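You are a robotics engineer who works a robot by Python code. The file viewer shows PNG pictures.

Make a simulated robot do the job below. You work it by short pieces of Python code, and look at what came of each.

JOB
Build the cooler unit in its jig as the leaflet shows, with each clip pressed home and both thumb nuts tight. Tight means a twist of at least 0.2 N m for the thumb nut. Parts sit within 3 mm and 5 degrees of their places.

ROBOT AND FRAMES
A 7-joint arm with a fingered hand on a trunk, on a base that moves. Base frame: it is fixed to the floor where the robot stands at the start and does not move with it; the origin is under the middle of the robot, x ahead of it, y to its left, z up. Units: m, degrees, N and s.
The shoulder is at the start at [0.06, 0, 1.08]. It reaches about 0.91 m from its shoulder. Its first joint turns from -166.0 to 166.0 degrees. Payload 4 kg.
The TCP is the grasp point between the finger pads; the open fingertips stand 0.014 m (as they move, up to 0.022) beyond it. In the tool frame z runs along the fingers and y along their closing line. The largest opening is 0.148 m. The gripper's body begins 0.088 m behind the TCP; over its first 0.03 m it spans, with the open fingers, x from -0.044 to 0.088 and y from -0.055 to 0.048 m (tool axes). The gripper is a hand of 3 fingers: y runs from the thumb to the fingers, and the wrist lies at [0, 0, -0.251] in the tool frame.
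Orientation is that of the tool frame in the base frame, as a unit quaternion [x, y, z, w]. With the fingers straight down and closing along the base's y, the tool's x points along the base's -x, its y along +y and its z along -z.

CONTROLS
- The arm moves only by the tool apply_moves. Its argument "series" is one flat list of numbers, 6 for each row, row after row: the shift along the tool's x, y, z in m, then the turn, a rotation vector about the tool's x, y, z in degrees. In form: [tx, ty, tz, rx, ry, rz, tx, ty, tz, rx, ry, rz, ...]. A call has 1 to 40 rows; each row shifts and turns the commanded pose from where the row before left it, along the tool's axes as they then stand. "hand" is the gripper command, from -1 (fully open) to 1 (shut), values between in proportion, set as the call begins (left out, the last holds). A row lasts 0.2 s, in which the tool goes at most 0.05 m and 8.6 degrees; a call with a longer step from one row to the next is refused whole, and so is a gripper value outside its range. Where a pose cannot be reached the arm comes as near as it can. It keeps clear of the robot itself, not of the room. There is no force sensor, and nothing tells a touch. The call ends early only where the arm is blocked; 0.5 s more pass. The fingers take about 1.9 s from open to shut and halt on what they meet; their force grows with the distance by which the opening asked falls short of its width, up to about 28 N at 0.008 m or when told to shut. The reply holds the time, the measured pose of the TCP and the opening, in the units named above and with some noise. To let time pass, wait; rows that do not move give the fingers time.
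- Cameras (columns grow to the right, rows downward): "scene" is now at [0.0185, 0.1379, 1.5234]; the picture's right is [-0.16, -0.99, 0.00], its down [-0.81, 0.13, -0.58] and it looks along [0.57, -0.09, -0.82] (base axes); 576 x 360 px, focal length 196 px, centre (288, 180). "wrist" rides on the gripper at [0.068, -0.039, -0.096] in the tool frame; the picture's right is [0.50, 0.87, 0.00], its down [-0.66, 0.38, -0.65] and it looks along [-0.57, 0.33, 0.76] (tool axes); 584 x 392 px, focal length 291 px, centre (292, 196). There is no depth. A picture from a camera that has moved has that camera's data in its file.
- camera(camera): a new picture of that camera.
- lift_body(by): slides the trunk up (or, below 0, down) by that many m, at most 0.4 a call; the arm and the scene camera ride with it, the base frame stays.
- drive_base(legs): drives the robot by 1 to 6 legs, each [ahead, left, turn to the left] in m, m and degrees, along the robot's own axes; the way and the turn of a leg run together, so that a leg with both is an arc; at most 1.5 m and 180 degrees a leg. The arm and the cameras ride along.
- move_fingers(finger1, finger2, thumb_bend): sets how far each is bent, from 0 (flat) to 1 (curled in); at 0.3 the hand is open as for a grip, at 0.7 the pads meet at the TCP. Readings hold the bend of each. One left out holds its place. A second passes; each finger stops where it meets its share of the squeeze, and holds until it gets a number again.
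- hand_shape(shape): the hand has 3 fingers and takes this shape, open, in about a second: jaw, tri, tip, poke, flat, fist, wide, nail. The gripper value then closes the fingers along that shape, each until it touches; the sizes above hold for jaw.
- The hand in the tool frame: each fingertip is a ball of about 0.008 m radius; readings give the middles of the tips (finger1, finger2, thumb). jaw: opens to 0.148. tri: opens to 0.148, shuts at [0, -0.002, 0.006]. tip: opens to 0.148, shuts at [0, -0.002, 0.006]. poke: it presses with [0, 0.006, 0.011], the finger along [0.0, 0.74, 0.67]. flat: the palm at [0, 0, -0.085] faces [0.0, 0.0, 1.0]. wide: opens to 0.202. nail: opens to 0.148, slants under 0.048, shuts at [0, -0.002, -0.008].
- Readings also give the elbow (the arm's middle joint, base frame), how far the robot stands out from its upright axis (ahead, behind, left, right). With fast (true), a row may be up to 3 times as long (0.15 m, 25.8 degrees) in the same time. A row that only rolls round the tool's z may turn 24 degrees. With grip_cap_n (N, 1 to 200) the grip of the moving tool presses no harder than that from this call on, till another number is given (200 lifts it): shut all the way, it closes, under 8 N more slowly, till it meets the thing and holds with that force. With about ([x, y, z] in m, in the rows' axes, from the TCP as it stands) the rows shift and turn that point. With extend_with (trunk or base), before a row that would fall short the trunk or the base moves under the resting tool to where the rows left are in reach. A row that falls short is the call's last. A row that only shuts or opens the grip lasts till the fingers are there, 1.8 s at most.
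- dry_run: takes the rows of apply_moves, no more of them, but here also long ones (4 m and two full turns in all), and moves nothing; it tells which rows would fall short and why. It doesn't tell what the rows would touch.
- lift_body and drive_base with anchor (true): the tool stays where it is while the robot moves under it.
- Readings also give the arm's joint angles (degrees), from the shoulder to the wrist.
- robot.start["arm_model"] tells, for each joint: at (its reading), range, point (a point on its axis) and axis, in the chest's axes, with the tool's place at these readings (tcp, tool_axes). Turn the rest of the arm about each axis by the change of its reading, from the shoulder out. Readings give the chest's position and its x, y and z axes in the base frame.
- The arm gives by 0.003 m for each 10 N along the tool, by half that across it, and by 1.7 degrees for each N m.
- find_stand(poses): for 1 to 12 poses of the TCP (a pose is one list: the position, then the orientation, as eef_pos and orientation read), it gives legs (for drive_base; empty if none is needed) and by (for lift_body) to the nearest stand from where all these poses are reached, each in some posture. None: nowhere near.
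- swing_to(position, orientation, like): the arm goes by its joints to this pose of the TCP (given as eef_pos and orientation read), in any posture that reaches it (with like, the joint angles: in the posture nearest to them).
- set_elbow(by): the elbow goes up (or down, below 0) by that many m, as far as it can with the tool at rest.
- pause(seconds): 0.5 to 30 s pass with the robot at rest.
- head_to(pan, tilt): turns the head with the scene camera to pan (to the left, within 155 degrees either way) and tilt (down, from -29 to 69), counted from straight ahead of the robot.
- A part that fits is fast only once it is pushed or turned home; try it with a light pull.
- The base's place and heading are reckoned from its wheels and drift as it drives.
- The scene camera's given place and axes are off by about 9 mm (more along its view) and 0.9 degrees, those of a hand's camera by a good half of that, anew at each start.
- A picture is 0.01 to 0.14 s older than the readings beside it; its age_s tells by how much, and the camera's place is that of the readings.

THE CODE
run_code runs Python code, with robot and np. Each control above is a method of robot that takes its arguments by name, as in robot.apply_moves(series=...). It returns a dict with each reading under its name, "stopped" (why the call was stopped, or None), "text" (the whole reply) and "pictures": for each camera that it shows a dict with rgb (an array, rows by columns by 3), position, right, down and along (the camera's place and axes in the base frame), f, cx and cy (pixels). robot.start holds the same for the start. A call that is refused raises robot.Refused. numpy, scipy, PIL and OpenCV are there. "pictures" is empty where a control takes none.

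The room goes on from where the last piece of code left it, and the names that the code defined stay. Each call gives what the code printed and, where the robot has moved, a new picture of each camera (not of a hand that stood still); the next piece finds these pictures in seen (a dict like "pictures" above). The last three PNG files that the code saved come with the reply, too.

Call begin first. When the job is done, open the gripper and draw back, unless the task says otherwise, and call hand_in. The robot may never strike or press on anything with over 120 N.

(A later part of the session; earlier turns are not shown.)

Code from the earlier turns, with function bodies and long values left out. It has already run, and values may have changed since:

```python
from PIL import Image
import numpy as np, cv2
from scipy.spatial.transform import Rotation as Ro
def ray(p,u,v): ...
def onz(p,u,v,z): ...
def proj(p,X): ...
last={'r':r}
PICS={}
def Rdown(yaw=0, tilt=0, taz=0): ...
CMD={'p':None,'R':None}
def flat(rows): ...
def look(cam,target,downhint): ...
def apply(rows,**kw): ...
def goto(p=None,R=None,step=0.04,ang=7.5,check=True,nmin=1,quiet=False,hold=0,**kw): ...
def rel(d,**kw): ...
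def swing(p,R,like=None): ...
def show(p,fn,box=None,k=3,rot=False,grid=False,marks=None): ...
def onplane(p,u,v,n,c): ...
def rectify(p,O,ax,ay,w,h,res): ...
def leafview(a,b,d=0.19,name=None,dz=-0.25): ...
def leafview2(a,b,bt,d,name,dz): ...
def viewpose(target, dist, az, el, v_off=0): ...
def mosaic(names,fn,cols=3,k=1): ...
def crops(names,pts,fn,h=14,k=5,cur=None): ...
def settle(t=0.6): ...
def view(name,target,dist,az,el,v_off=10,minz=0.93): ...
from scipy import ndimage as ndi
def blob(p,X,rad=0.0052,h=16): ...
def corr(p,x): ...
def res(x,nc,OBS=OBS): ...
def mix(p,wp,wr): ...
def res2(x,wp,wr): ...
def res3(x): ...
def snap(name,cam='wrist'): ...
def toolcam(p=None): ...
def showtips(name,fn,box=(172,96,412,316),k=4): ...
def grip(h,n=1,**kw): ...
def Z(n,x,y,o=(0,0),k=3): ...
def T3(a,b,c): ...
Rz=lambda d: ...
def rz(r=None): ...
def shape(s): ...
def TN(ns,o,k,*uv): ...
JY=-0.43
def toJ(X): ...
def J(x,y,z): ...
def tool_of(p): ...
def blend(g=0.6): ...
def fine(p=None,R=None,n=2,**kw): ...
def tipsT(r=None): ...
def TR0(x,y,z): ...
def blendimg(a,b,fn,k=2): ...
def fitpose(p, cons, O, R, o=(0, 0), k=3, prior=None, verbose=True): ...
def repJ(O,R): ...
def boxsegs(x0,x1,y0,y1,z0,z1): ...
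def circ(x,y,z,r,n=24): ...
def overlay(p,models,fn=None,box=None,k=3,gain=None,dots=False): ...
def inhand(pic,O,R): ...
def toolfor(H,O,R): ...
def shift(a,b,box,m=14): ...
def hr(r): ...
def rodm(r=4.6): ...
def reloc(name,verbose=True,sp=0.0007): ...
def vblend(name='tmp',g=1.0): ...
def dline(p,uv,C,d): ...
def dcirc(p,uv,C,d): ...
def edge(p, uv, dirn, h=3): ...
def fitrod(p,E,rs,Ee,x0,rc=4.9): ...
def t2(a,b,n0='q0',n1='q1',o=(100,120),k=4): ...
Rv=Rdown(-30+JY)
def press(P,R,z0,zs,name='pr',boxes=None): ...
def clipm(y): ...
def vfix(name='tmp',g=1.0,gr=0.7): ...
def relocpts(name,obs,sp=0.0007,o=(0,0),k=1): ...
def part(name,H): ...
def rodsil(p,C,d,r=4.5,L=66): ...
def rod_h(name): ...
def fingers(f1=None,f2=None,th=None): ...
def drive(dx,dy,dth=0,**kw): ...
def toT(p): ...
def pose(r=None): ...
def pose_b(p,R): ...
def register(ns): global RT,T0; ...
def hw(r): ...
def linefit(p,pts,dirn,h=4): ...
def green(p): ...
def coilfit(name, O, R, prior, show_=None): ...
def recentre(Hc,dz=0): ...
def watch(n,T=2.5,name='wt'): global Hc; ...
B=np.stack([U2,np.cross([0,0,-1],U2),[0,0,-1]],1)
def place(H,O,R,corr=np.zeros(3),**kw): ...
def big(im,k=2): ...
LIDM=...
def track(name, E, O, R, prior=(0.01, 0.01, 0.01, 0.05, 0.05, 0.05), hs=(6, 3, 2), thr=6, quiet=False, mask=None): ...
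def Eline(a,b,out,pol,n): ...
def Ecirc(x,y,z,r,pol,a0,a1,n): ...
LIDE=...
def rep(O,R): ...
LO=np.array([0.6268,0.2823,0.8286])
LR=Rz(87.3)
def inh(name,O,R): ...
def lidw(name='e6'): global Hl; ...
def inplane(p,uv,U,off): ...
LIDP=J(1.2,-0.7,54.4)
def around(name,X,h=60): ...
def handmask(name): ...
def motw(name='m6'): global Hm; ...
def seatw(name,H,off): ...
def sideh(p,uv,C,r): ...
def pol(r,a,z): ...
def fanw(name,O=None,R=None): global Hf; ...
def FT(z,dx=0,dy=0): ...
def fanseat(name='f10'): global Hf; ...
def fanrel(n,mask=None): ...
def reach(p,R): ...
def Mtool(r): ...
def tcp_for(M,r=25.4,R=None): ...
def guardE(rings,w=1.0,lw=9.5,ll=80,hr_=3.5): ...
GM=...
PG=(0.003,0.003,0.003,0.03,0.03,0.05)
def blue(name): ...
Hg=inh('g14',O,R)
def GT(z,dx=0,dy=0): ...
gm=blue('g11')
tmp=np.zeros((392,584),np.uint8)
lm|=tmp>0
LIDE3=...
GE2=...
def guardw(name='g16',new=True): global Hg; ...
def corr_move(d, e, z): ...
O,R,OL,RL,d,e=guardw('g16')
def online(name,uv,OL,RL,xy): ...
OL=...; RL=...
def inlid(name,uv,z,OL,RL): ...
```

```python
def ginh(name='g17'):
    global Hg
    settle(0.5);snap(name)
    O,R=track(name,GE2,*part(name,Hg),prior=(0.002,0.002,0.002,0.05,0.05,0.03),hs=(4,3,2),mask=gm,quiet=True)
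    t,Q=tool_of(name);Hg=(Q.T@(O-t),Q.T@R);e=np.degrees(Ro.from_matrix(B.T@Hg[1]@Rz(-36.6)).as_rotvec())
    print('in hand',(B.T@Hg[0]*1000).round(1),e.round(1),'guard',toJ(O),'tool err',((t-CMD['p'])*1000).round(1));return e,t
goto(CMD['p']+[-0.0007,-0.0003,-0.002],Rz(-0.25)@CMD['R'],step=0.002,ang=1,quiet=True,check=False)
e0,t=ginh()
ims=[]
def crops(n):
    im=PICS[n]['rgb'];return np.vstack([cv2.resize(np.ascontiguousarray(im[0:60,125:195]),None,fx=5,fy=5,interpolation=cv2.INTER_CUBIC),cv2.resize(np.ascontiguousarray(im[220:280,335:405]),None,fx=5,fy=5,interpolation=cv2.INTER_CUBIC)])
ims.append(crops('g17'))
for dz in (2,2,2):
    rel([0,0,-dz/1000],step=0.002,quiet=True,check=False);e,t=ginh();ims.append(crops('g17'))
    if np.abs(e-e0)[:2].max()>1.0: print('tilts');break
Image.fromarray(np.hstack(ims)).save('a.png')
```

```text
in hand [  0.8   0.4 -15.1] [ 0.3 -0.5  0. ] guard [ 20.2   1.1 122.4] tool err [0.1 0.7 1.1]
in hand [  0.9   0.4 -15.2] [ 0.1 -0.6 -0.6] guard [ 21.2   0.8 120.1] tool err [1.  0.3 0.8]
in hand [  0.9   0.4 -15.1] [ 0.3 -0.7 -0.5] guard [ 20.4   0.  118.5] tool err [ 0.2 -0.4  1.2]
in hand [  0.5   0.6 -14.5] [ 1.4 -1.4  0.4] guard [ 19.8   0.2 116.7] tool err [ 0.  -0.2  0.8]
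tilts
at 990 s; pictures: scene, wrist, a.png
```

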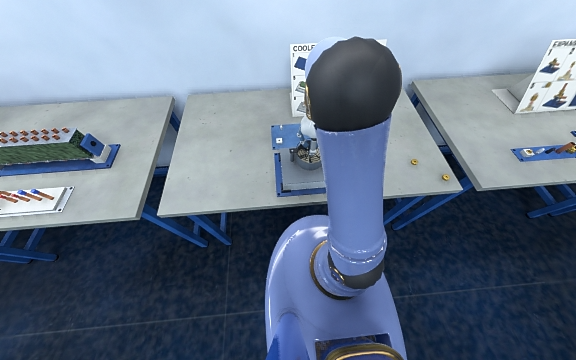

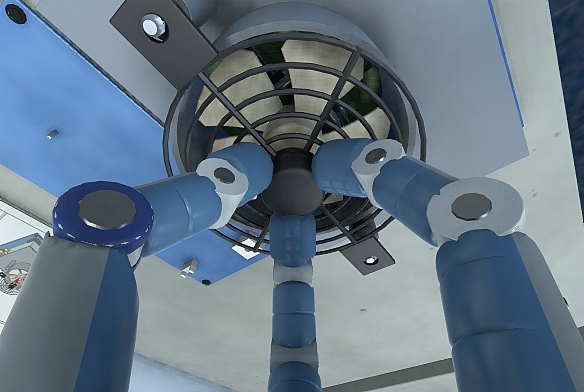

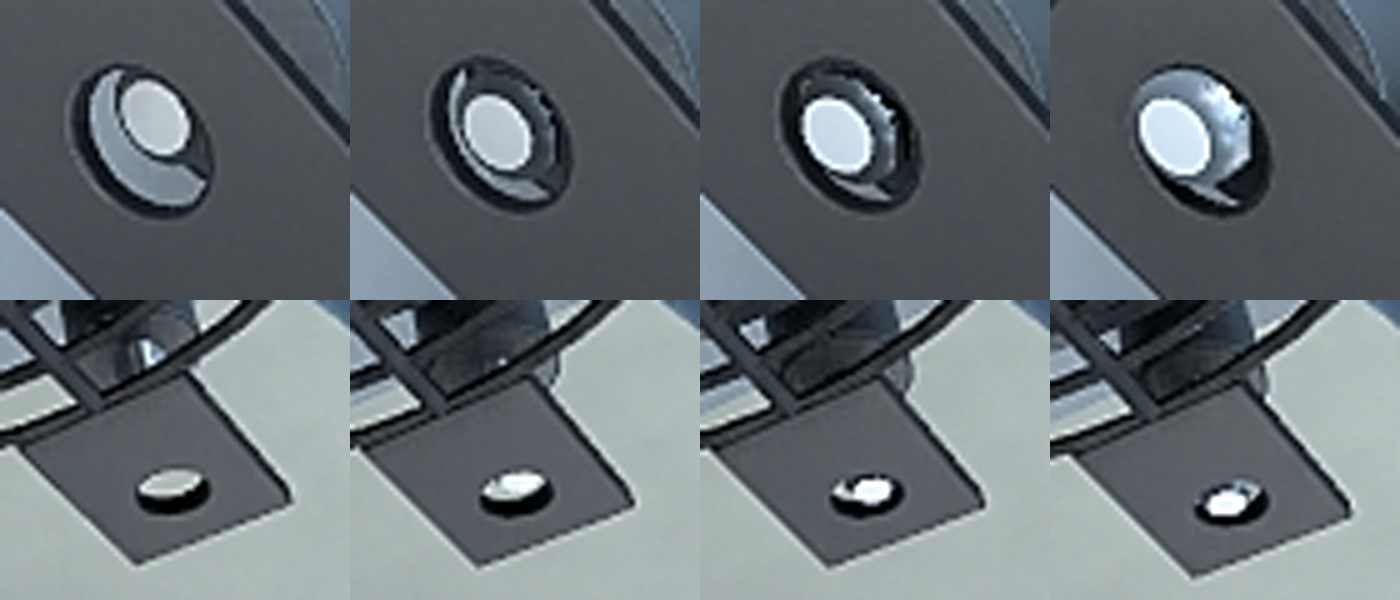

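```python
ims=[]
for dz in (1.5,1.5,2,2):
    rel([0,0,-dz/1000],step=0.002,quiet=True,check=False);e,t=ginh();ims.append(crops('g17'))
    if np.abs(e-e0)[:2].max()>2.6: print('tilts');break
Image.fromarray(np.hstack(ims)).save('a.png')
```

```text
in hand [  0.4   0.6 -14.2] [ 1.5 -1.2  0.3] guard [ 21.    0.2 116.1] tool err [1.2 0.  1.4]
in hand [  0.4   0.5 -14.3] [ 1.7 -1.   0.7] guard [ 19.4   0.5 113.4] tool err [-0.4  0.4  0.3]
in hand [  0.5   0.3 -14.4] [ 1.9 -0.9  0.2] guard [ 20.4   0.5 111.6] tool err [0.4 0.4 0.6]
in hand [  0.7   0.3 -14.8] [ 2.2 -0.4  0. ] guard [ 20.6   1.4 109.5] tool err [0.4 1.  0.9]
at 994 s; pictures: scene, wrist, a.png
```

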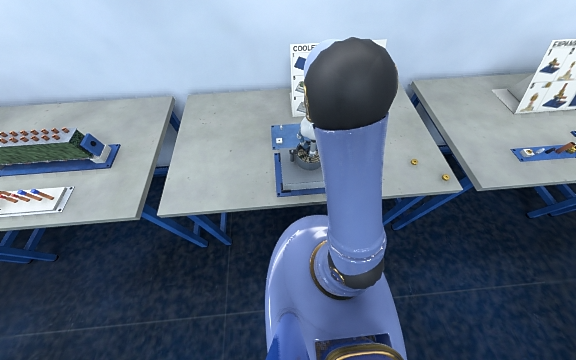

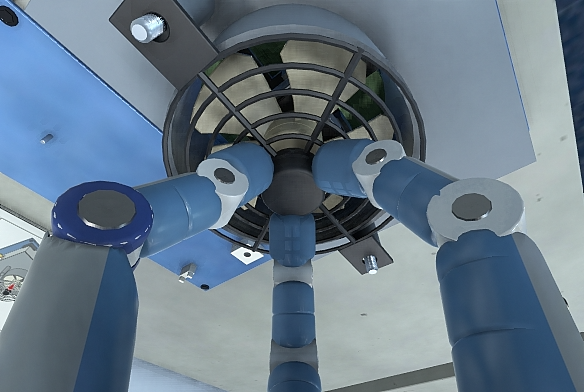

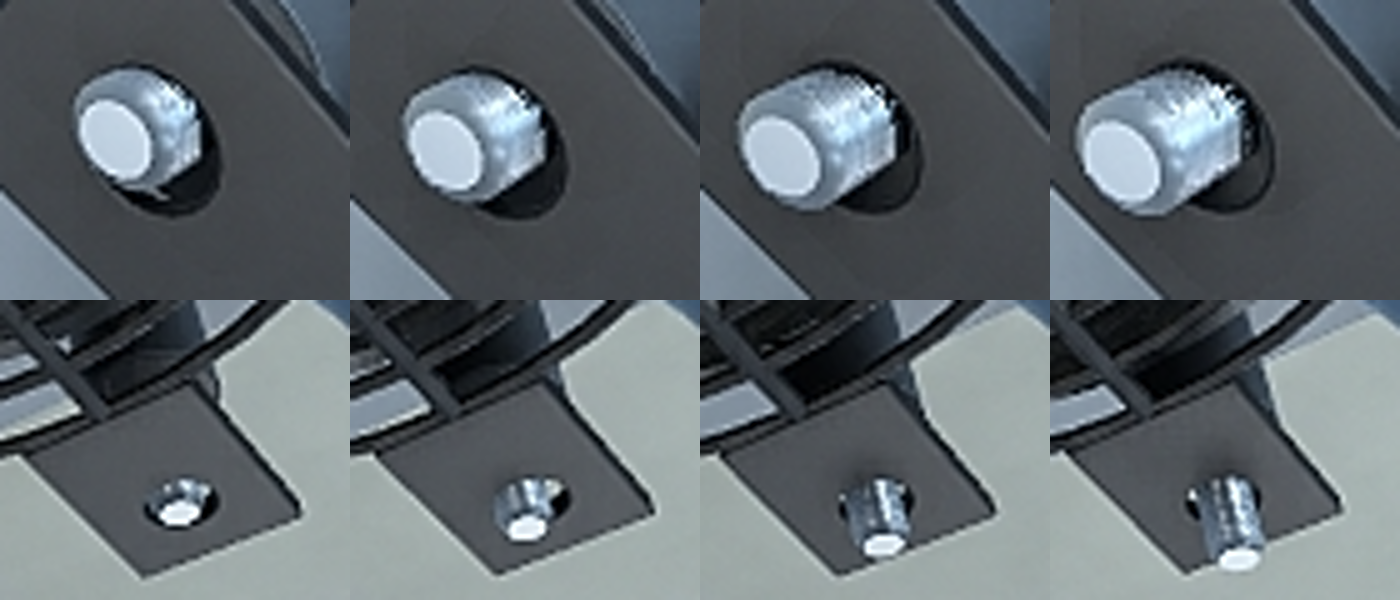

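```python
ims=[]
for dz in (2,2,1.5,1.5):
    rel([0,0,-dz/1000],step=0.002,quiet=True,check=False);e,t=ginh();ims.append(crops('g17'))
    if (t-CMD['p'])[2]>0.0025: print('stops');break
Image.fromarray(np.hstack(ims)).save('a.png')
rel([0,0,0.001],quiet=True,check=False)
grip(hr(27),grip_cap_n=12);rel([0,0,0.03],step=0.008,quiet=True);grip(hr(70))
goto(J(5,0,175),Rv,quiet=True);settle(0.8);snap('g18')
OL,RL=track('g18',LIDE[:56],LIDP,Rz(JY),prior=(0.003,0.003,0.001,0.002,0.002,0.01));repJ(OL,RL)
O,R=track('g18',GE2,GT(50),Rz(JY+90),prior=PG,hs=(3,2));print((RL.T@(O-OL)*1000).round(1),np.degrees(Ro.from_matrix(RL.T@R@Rz(-90)).as_rotvec()).round(2))
overlay('g18',[(GM,O,R),(LIDM,OL,RL)],'b.png',dots=True,k=3,box=(100,0,480,260));
```

```text
in hand [  0.6   0.5 -14.4] [ 1.7 -0.3  0.2] guard [ 20.7   1.  106.7] tool err [ 0.9  0.7 -0.3]
in hand [  0.5   0.6 -14.3] [ 1.3 -0.2  0.1] guard [ 21.6   0.4 106.5] tool err [1.7 0.1 1.3]
in hand [  0.7   0.5 -14.6] [ 1.2 -0.4  0.3] guard [ 21.    0.6 105.6] tool err [0.9 0.2 2.3]
in hand [  0.6   0.4 -13.9] [ 0.9 -0.4  0.2] guard [ 20.7   0.5 106.1] tool err [0.7 0.2 3.5]
stops
g18 43 of 56 med res 0.10 | in jig frame [ 0.9  0.3 55.6] rot [ 0.04  0.08 -0.03]
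g18 82 of 124 med res 0.35 | [19.6 -0.9 50.2] [ 0.1  -0.17  0.06]
at 1006 s; pictures: scene, wrist, a.png, b.png
```

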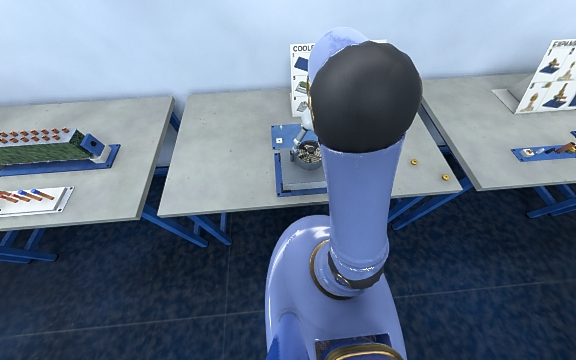

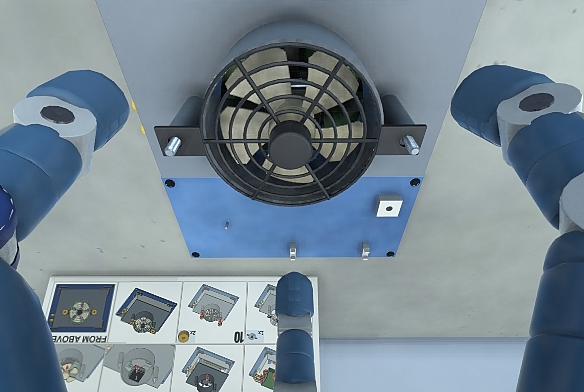

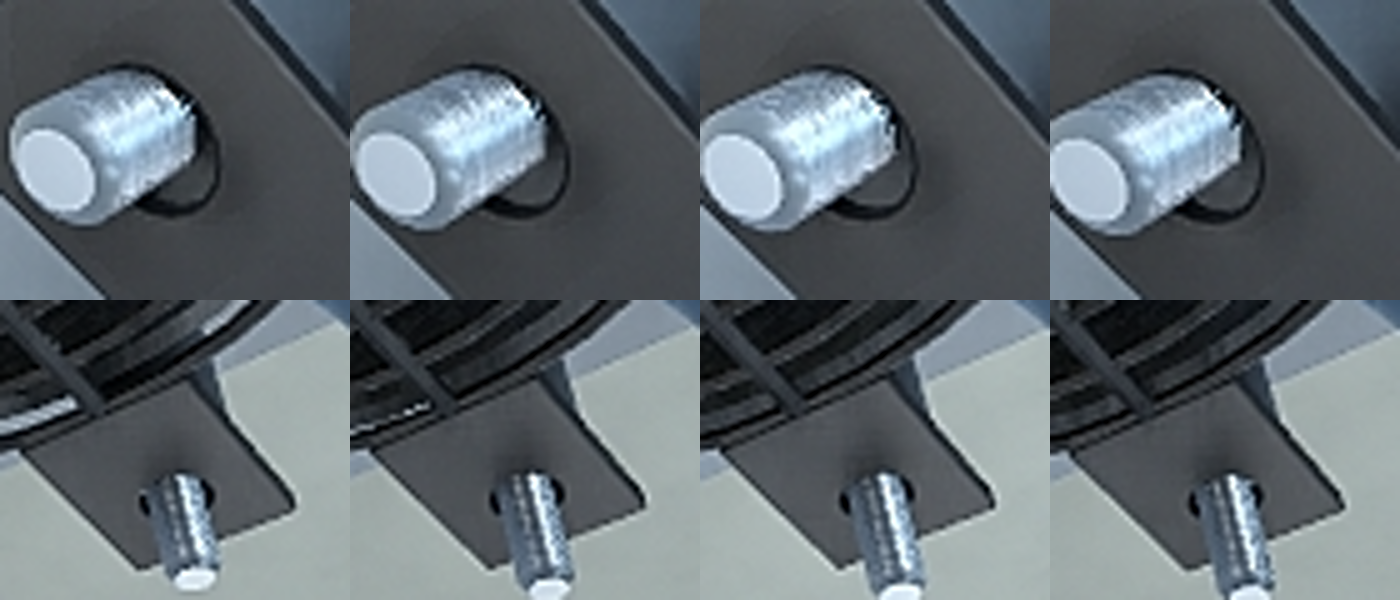

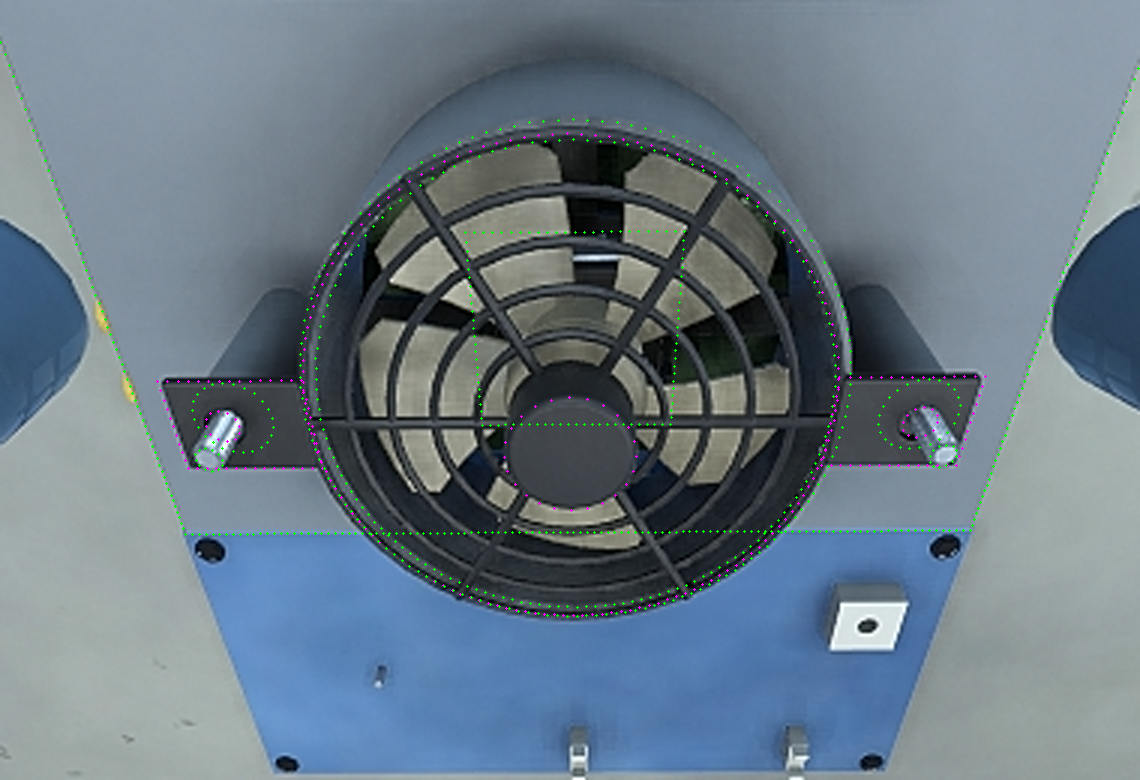

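```python
N1=np.array([0.55,-0.435,0.832])
grip(hr(45))
goto([0.55,-0.25,1.0],Rdown(-70),quiet=True)
goto(N1+[0,0,0.05],Rdown(-70),quiet=True);settle(0.8);snap('n1a')
goto(N1+[0,0,0.05],Rdown(-160),quiet=True);settle(0.8);snap('n1b');print(last['r']['joint angles'])
a=overlay('n1a',[],None,box=around('n1a',N1,45),k=7);b=overlay('n1b',[],None,box=around('n1b',N1,45),k=7);print(around('n1a',N1,45),around('n1b',N1,45))
Image.fromarray(np.hstack([a,b])).save('a.png')
```

```text
[18.0, 63.4, -59.0, 73.0, 53.8, 71.7, -7.9]
(242, 89, 332, 179) (242, 88, 332, 178)
at 1016 s; pictures: scene, wrist, a.png
```

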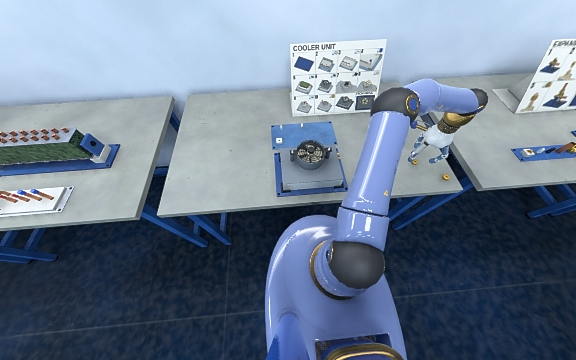

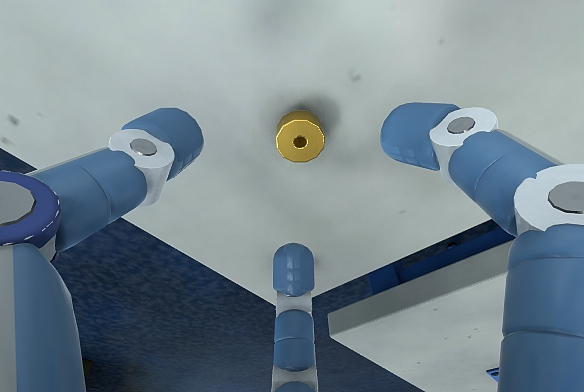

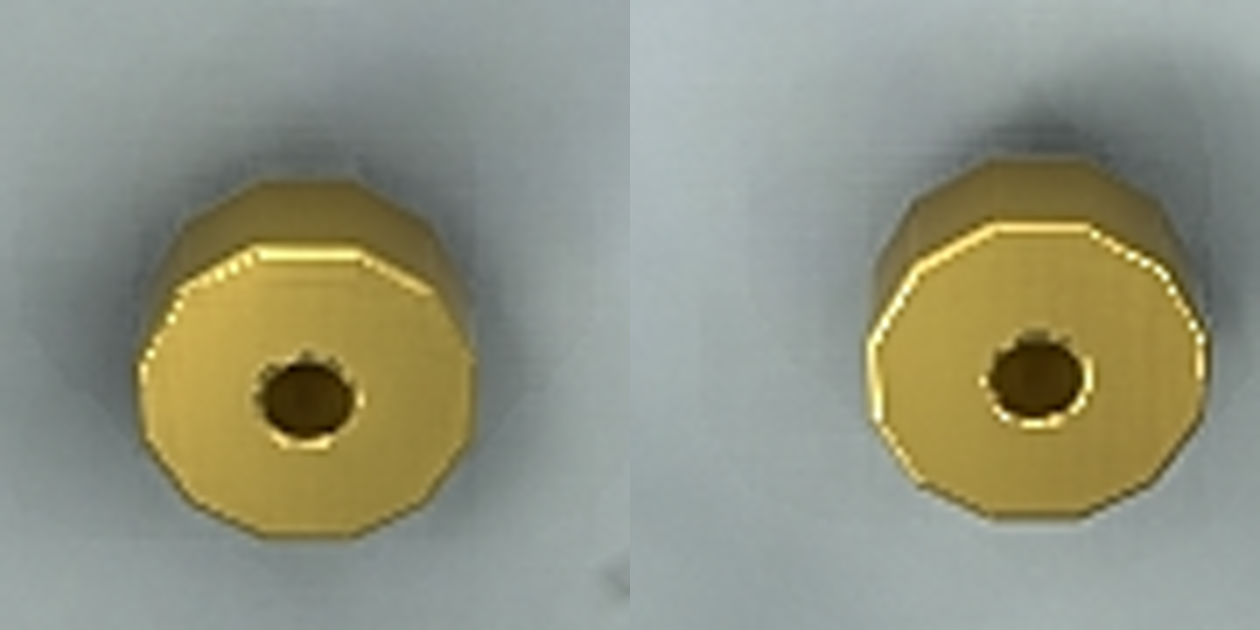

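```python
X,e=TN(['n1a','n1b'],(0,0),1,(242+307/7,89+400/7),(242+408/7,88+379/7));print(X,e);N1=X.copy()
p=PICS['n1a'];print('across',np.linalg.norm(onz(p,242+137/7,89+400/7,X[2]-0.0005)-onz(p,242+476/7,89+400/7,X[2]-0.0005)),'hole',np.linalg.norm(onz(p,242+259/7,89+400/7,X[2]-0.0005)-onz(p,242+354/7,89+400/7,X[2]-0.0005)))
print(sideh(p,(242+307/7,89+177/7),X,0.0128))
pp,RR=viewpose(N1+[0,0,-0.005],0.20,-100,24,-5);tp=pp+np.array(last['r']['fingertips'])@RR.T;print(pp,RR[:,2],tp,reach(pp,RR)[:200])
```

```text
[ 0.5532 -0.4401  0.8358] [0.0012, 0.0012]
across 0.02488829146746878 hole 0.0069745924206664235
(np.float64(0.8237738123416914), np.float64(135.71408398063218))
[ 0.5659 -0.365   0.8489] [-0.0619 -0.3373 -0.9394] [[ 0.6076 -0.3527  0.8355]
 [ 0.5588 -0.4086  0.8586]
 [ 0.5306 -0.3388  0.8355]] every row is in reach
fingertips at the last pose, as now bent (base frame): [[0.679, -0.173, 0.836], [0.647, -0.24, 0.859], [0.602, -0.18, 0.836]]
at 1016 s; pictures: scene, wrist
```

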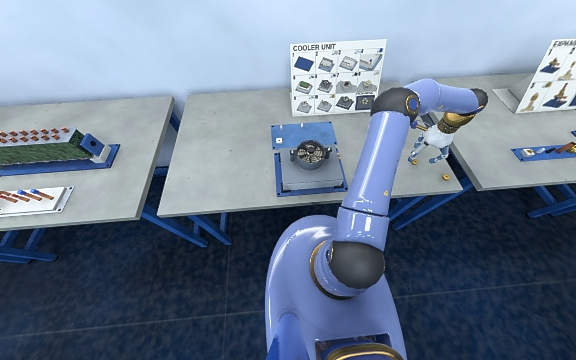

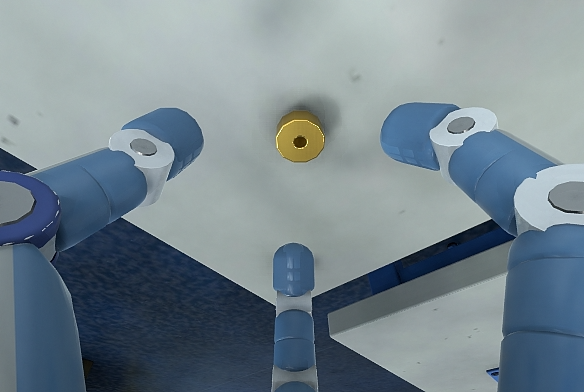

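```python
goto(N1+[0,0,0.06],Rdown(-120),quiet=True);grip(-1)
goto([N1[0]+0.06,N1[1]+0.17,0.88],Rdown(-120),quiet=True)
goto([N1[0]+0.06,N1[1]+0.17,0.845],Rdown(-120),step=0.012,quiet=True);settle(0.8);snap('n1c')
bx=around('n1c',N1+[0,0,-0.006],28);print(bx)
NM=circ(0,0,0,12.7,12)+circ(0,0,-12,12.7,12)+circ(0,0,0,3.5,12)
a=overlay('n1c',[],None,box=bx,k=11);b=overlay('n1c',[(NM,N1,np.eye(3))],None,box=bx,k=11,dots=True)
Image.fromarray(np.hstack([a,b])).save('a.png')
```

```text
(189, 316, 245, 372)
at 1022 s; pictures: scene, wrist, a.png
```

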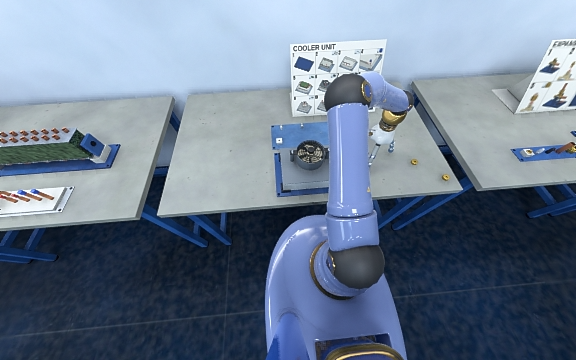

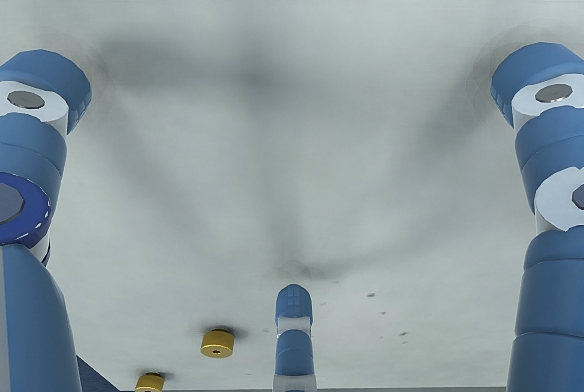

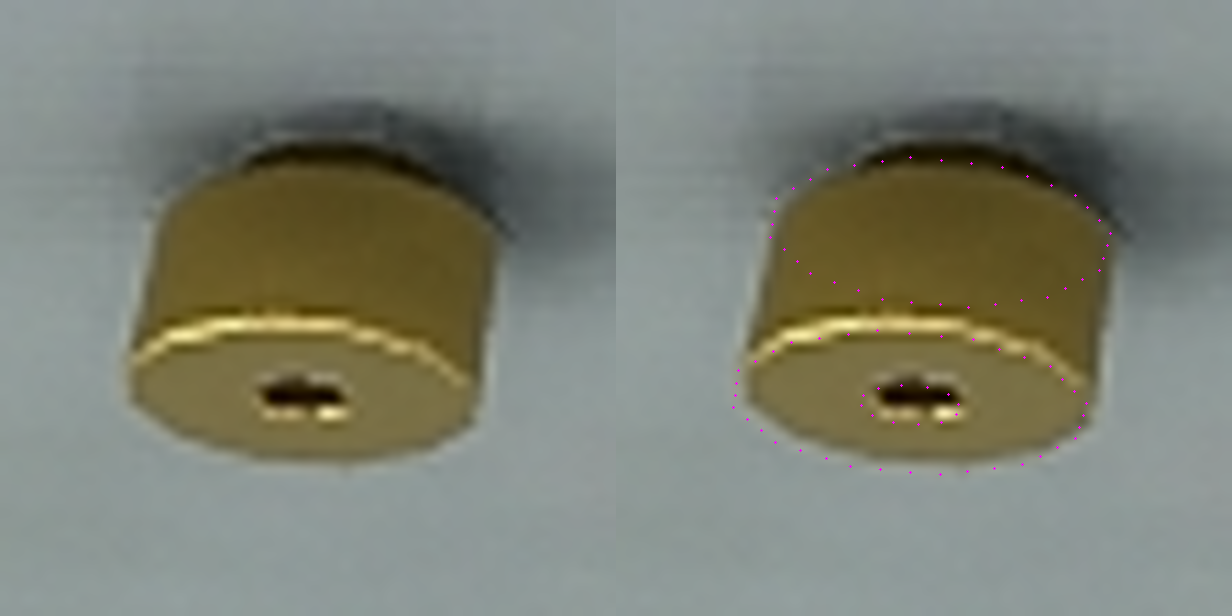

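```python
print([ (j.get('range') if isinstance(j,dict) else j) for j in (robot.start['arm_model']['joints'] if 'joints' in robot.start['arm_model'] else robot.start['arm_model'])])
X,e=TN(['n1a','n1b','n1c'],(0,0),1,(242+307/7,89+400/7),(242+408/7,88+379/7),(189+303/11,316+397/11));print(X,e);N1=X.copy();N1[2]=0.835
goto([N1[0]+0.06,N1[1]+0.17,0.89],Rdown(-120),quiet=True);grip(hr(30))
goto(N1+[0,0,0.05],Rdown(-40),quiet=True)
goto(N1+[0,0,0.02],Rdown(-40),step=0.01,quiet=True);settle(0.6);snap('n1d');print(last['r']['joint angles'])
def holec(name,uv0,h=12):
    im=PICS[name]['rgb'].astype(float);g=im[...,0]+im[...,1]
    u=np.array(uv0,float)
    for it in range(3):
        x0,y0=int(u[0]-h),int(u[1]-h);c=g[y0:y0+2*h+1,x0:x0+2*h+1];lo=np.percentile(c,5);hi=np.median(np.r_[c[0],c[-1],c[:,0],c[:,-1]])
        m=c<(lo+hi)/2;lab,n=ndi.label(m);k=max(range(1,n+1),key=lambda i:(lab==i).sum());m=ndi.binary_fill_holes(lab==k)
        yy,xx=np.nonzero(m);u=np.array([x0+xx.mean()+0.5,y0+yy.mean()+0.5])
    return u,m.sum()
u,a=holec('n1d',proj(PICS['n1d'],N1));print(u,a)
X=onz(PICS['n1d'],*u,0.8345);t,Q=tool_of('n1d');print(X,((X-t)*1000).round(1))
show('n1d','a.png',box=(230,100,350,220),k=7,marks=[u]) if False else show('n1d','a.png',box=(230,100,350,220),k=7,grid=10)
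```

```text
['at', 'range', 'point', 'axis', 'slides', 'tcp', 'tool_axes']
[ 0.5534 -0.4403  0.8353] [0.0012, 0.0012, 0.0003]
[28.4, 58.3, -36.8, 71.1, 35.5, 61.9, -118.4]
[290.4231 165.549 ] 143
[ 0.5528 -0.4413  0.8345] [ -1.6  -0.3 -20.3]
at 1030 s; pictures: scene, wrist, a.png
```

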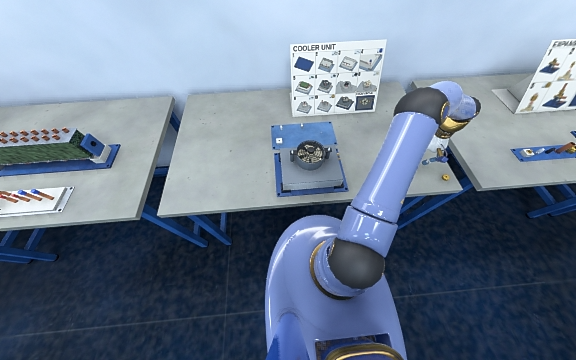

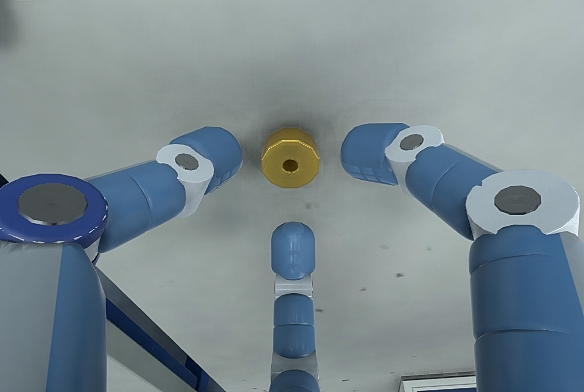

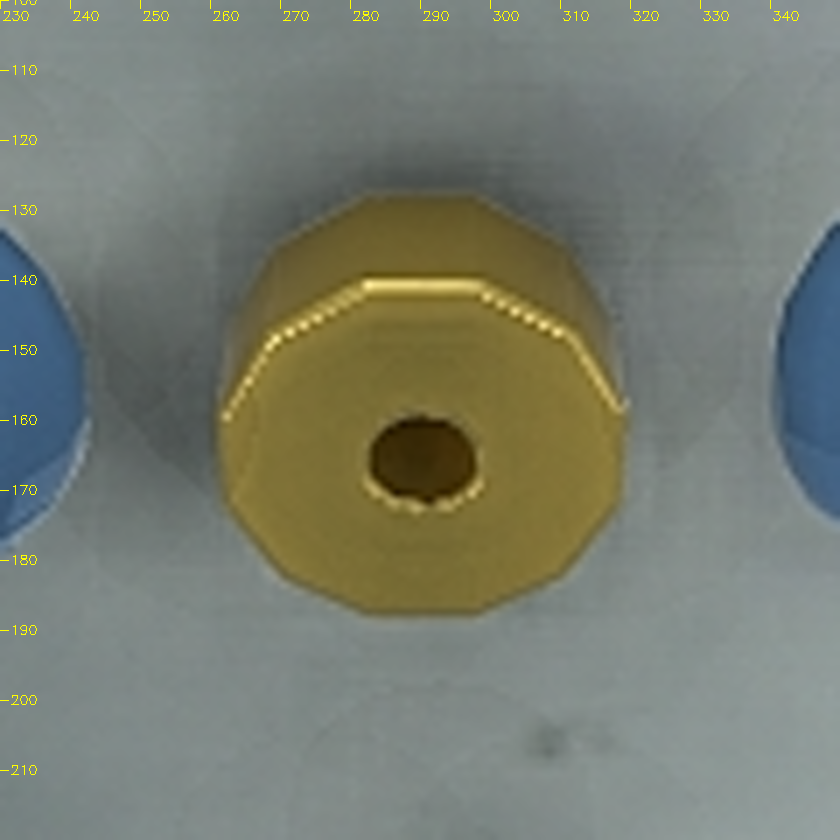

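```python
print(robot.start['arm_model']['range'])
def poly12(ap,z,a0=0):
    P=[pol(ap/np.cos(np.radians(15)),a0+15+30*i,z) for i in range(13)];return list(zip(P[:-1],P[1:]))
NM=poly12(12.5,-0.5)+poly12(12.5,-11)+circ(0,0,-0.5,3.4,12)
hn=(X-t);goto(CMD['p']+[hn[0],hn[1],0.835+0.0022-t[2]],step=0.004,check=False);settle(0.5);snap('n1e')
grip(hr(24));grip(hr(9),grip_cap_n=15);settle(0.5);snap('n1f');print(rz())
rel([0,0,0.02],step=0.004,quiet=True);settle(0.6);snap('n1g');print(rz())
ims=[]
for n in ('n1e','n1f','n1g'):
    u,a=holec(n,(292,189),10);t,Q=tool_of(n);print(n,u,a,t)
    if n!='n1g': X=onz(PICS[n],*u,0.8345);Hn=Q.T@(X+[0,0,0.0005]-t);print((B.T@Hn*1000).round(1))
    ims.append(overlay(n,[(NM,t+Q@Hn,Rz(-10))],None,box=(245,135,340,235),k=5,dots=True))
Image.fromarray(np.hstack(ims)).save('a.png')
```

```text
[[-164.0, 164.0], [-84.0, 118.0], [-147.0, 147.0], [2.0, 147.0], [-164.0, 164.0], [-115.0, 115.0], [-172.0, 172.0]]
t 1031 p [ 0.5533 -0.4405  0.8378] z-axis [ 0.001  0.002 -1.   ] yaw -40.0 grip 0.0447 bend [0.58, 0.58, 0.58] | err mm [1.5 0.1 0.4] deg [ 0.1 -0.1  0. ]
r [19.  18.1 18.6] z [5.  5.6 5.5]
r [17.1 18.1 18.6] z [4.6 5.6 5.5]
n1e [291.4578 193.0482] 166 [ 0.5539 -0.4408  0.838 ]
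[-0.  -0.2 -3. ]
n1f [291.7695 194.1826] 167 [ 0.5539 -0.4408  0.8378]
[ 0.4 -0.1 -2.8]
n1g [292.5    194.6557] 167 [ 0.5534 -0.4407  0.8569]
at 1037 s; pictures: scene, wrist, a.png
```

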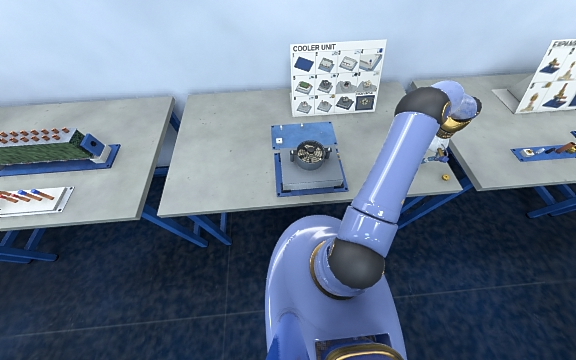

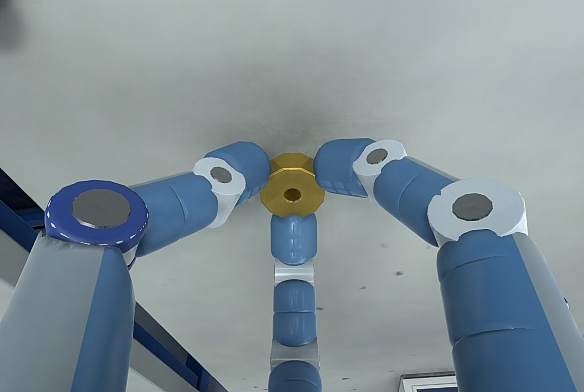

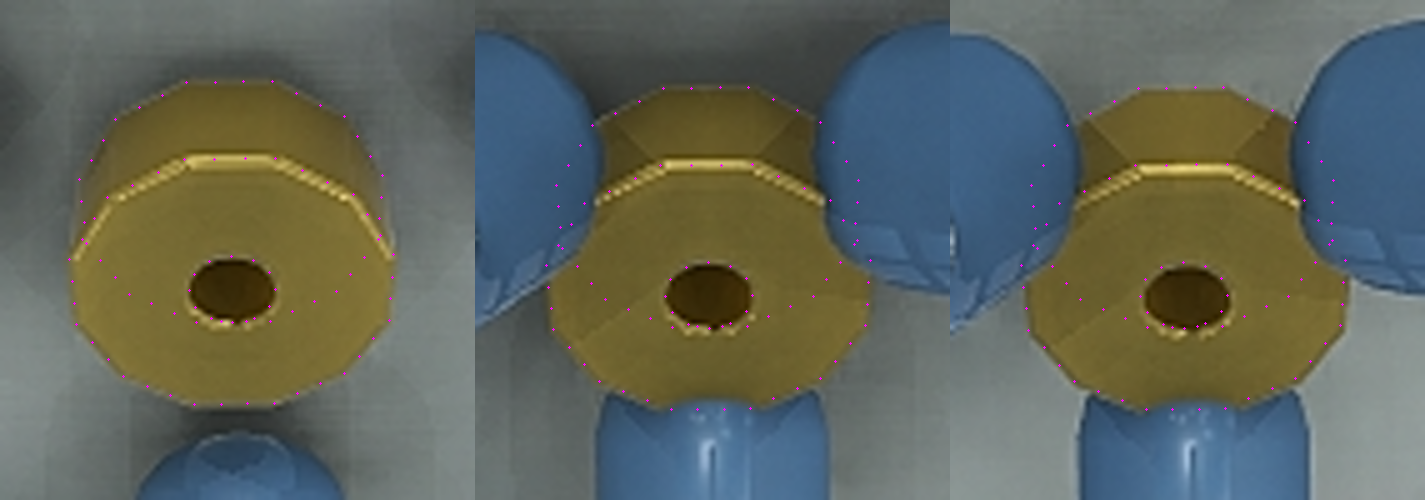

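```python
Hn=B@np.array([0.6,0.2,-2.8])/1000
def ST(s,z): return LIDP+Rz(JY)@np.array([20,70*s+0.6,z])/1000
def nutpose(P,yaw): 
    R=Rdown(yaw);return P-R@Hn,R
rel([0,0,0.15],step=0.03,quiet=True)
goto([0.57,-0.2,1.02],Rdown(10),quiet=True)
goto(*nutpose(ST(-1,130),60),quiet=True)
goto(*nutpose(ST(-1,108),60),step=0.01);settle(0.8);snap('n1h');print(last['r']['joint angles'])
overlay('n1h',[(NM,tool_of('n1h')[0]+tool_of('n1h')[1]@Hn,Rz(90)),(LIDM,LIDP+[0,0.0006,0],Rz(JY))],'a.png',box=(230,80,350,220),k=7,dots=True);
```

```text
t 1043 p [ 0.5764 -0.0582  0.9916] z-axis [ 0.001  0.003 -1.   ] yaw 60.0 grip 0.0228 bend [0.65, 0.65, 0.64] | err mm [ 0.9  1.  -1.6] deg [ 0.1 -0.1 -0. ]
[-10.6, 15.7, -20.7, 109.5, 6.9, 55.9, -163.3]
at 1044 s; pictures: scene, wrist, a.png
```

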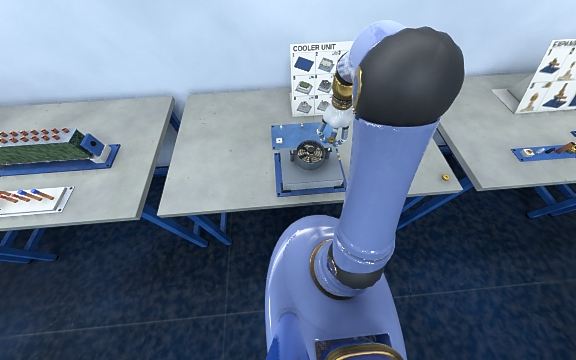

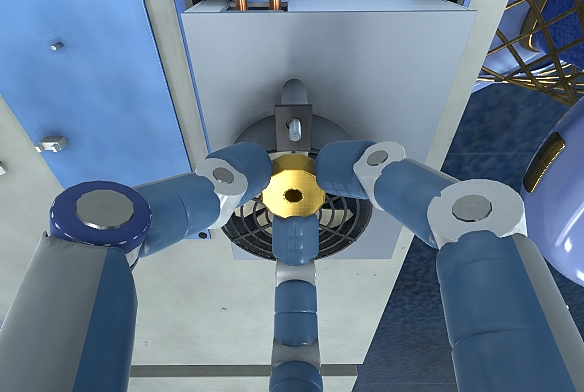

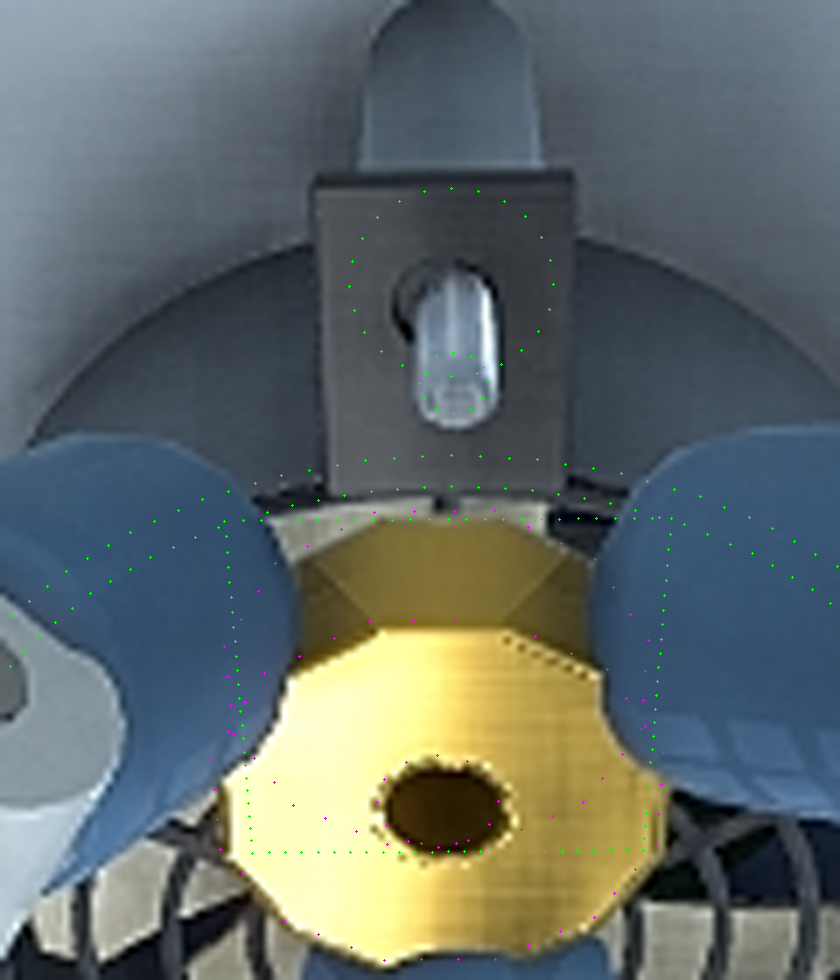

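```python
LIDE4=Eline((-80,115,0),(80,115,0),(0,1,0),0,24)+Eline((-80,-115,0),(80,-115,0),(0,-1,0),0,24)+Eline((85,-110,0),(85,110,0),(1,0,0),0,36)+Eline((-85,-110,0),(-85,110,0),(-1,0,0),0,36)
nmask=gm.copy();tmp=np.zeros((392,584),np.uint8);cv2.circle(tmp,(293,185),45,1,-1);nmask|=tmp>0
def nutin(name,h=-2.8):
    u,a=holec(name,(293,195),10);p=PICS[name];t,Q=tool_of(name);o,d=ray(p,*u);o=Q.T@(o-t);d=Q.T@d
    X=o+d*((-h+0.5)/1000-o[2])/d[2];X[2]=-h/1000;return X,u,a
def lidfit(name,quiet=True):
    return track(name,LIDE4,LIDP+[0,0.0005,0.0003],Rz(JY),mask=nmask,prior=(0.003,0.003,0.001,0.001,0.001,0.003),hs=(3,2,1.5),thr=5,quiet=quiet)
Hn,u,a=nutin('n1h');print((B.T@Hn*1000).round(1),u,a)
OL,RL=lidfit('n1h',False);repJ(OL,RL);print('stud seen at',inlid('n1h',(295.1,137.9),62.5,OL,RL).round(1),online('n1h',(295.1,137.9),OL,RL,(20,-70)))
def nutrel(name,s):
    OL,RL=lidfit(name);t,Q=tool_of(name);Hh,u,a=nutin(name)
    d=RL.T@(t+Q@Hn-OL)*1000-[20,70*s,0];print(name,'nut top rel. stud',d.round(1),'hole px',u.round(1),a,'lid',toJ(OL),'tool err',((t-CMD['p'])*1000).round(1));return d
d=nutrel('n1h',-1)
def nutmove(d,z): goto(CMD['p']+Rz(JY)@np.array([-d[0],-d[1],z-d[2]])/1000,step=0.005,quiet=True,check=False)
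nutmove(d,81);settle(0.6);snap('n1i');d=nutrel('n1i',-1)
overlay('n1i',[(LIDM,*lidfit('n1i'))],'a.png',k=2,dots=True);
```

```text
[ 1.2  0.7 -2.8] [293.9158 195.7895] 190
n1h 66 of 120 med res 0.15 | in jig frame [ 0.9  0.4 54.7] rot [ 0.21 -0.05  0.05]
stud seen at [ 20.1 -68.8  62.5] [ 20.2 -70.   64.7]
n1h nut top rel. stud [  1.2   1.7 108. ] hole px [293.9 195.8] 190 lid [ 0.9  0.4 54.7] tool err [1.4 1.1 0.1]
n1i nut top rel. stud [-0.2 -0.5 80.4] hole px [294.8 195.7] 187 lid [ 1.   0.2 54.6] tool err [ 1.6  0.7 -0.5]
at 1046 s; pictures: scene, wrist, a.png
```

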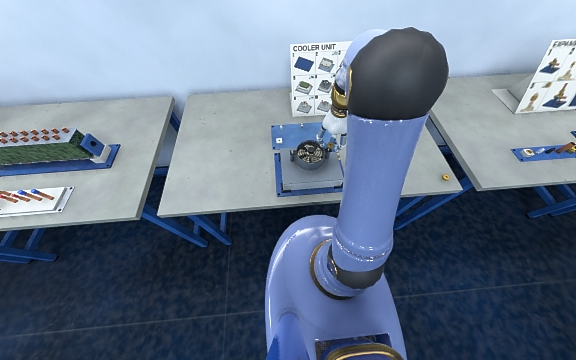

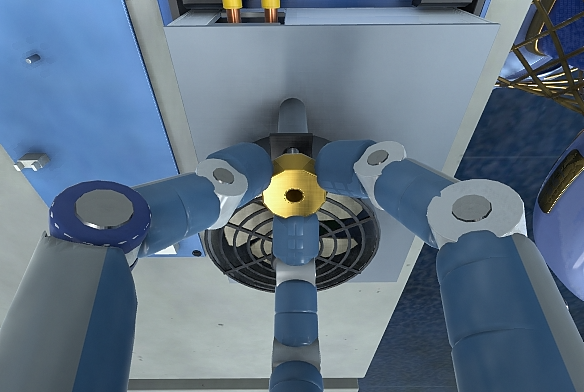

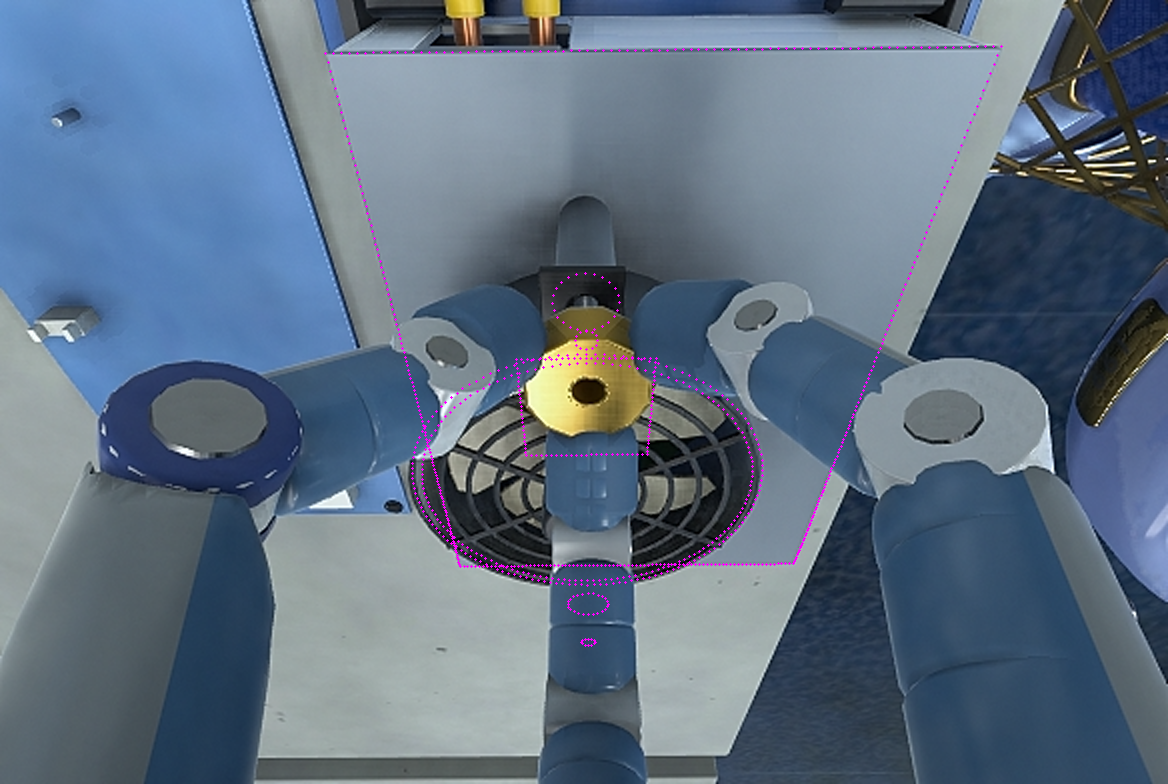

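```python
rel([0.0005,0.0008,0],quiet=True,check=False)
ims=[]
def ncrop(n): return cv2.resize(np.ascontiguousarray(PICS[n]['rgb'][120:225,255:335]),None,fx=3,fy=3,interpolation=cv2.INTER_CUBIC)
zc=80.4
for i in range(6):
    rel([0,0,-0.0018],step=0.002,quiet=True,check=False);zc-=1.8;settle(0.5);snap('n1j');print('cmd %.1f'%zc,end=' ');d=nutrel('n1j',-1);ims.append(ncrop('n1j'))
    if d[2]>zc+2.2: print('stops');break
Image.fromarray(np.hstack(ims)).save('a.png')
```

```text
cmd 78.6 n1j nut top rel. stud [ 1.   0.7 78.9] hole px [294.5 196.2] 185 lid [ 0.9  0.2 55.6] tool err [2.1 1.  0.6]
cmd 76.8 n1j nut top rel. stud [ 1.2  0.1 76.5] hole px [294.6 196.3] 189 lid [-0.2  0.5 54.5] tool err [ 1.   0.6 -1. ]
cmd 75.0 n1j nut top rel. stud [ 0.9  0.8 75.9] hole px [294.8 196.5] 195 lid [ 1.2  0.9 54.4] tool err [ 2.3  1.7 -0. ]
cmd 73.2 n1j nut top rel. stud [ 0.8  0.8 73.7] hole px [294.9 196.4] 196 lid [ 0.7  0.6 53.9] tool err [ 1.8  1.5 -0.9]
cmd 71.4 n1j nut top rel. stud [ 0.5  0.5 71.5] hole px [295.  196.7] 185 lid [ 0.8 -0.2 55.4] tool err [1.5 0.3 0.1]
cmd 69.6 n1j nut top rel. stud [ 1.   0.8 69.5] hole px [294.8 196.1] 193 lid [ 0.1 -0.1 54.4] tool err [ 1.2  0.8 -0.9]
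at 1053 s; pictures: scene, wrist, a.png
```

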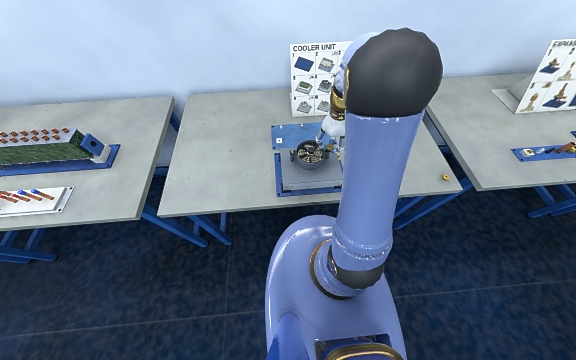

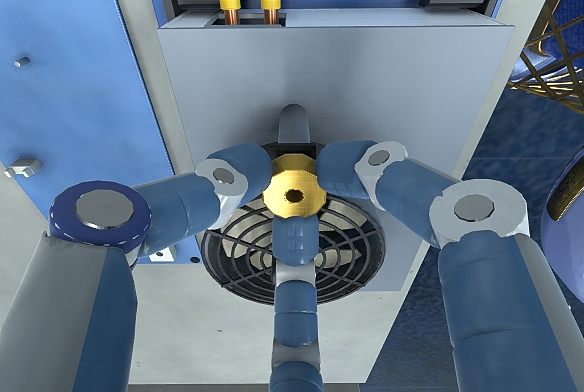

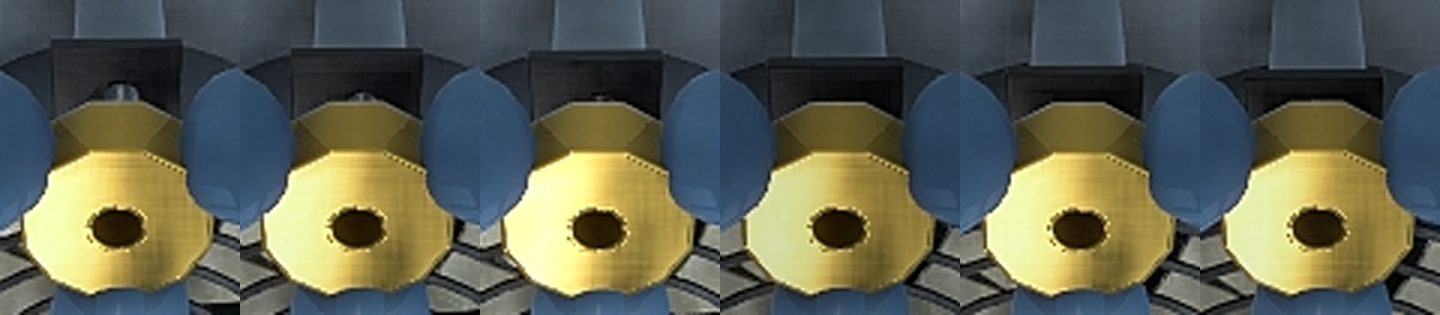

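```python
rel([-0.0004,-0.0003,0],quiet=True,check=False)
ims=[]
for i in range(6):
    rel([0,0,-0.0013],step=0.002,quiet=True,check=False);zc-=1.3;settle(0.5);snap('n1j');print('cmd %.1f'%zc,end=' ');d=nutrel('n1j',-1);ims.append(ncrop('n1j'))
    if d[2]>zc+2.0: print('stops');break
Image.fromarray(np.hstack(ims)).save('a.png')
```

```text
cmd 68.3 n1j nut top rel. stud [ 0.4  0.8 68.5] hole px [295.1 196.9] 178 lid [-0.1 -0.1 54.8] tool err [ 0.8  1.2 -0.2]
cmd 67.0 n1j nut top rel. stud [ 0.6  0.7 67.8] hole px [294.9 197.7] 190 lid [-0.3  0.  55. ] tool err [0.7 1.1 0.6]
cmd 65.7 n1j nut top rel. stud [ 0.2  0.6 68. ] hole px [295.  198.9] 188 lid [ 0.1 -0.3 54.6] tool err [0.8 0.8 1.7]
stops
at 1056 s; pictures: scene, wrist, a.png
```

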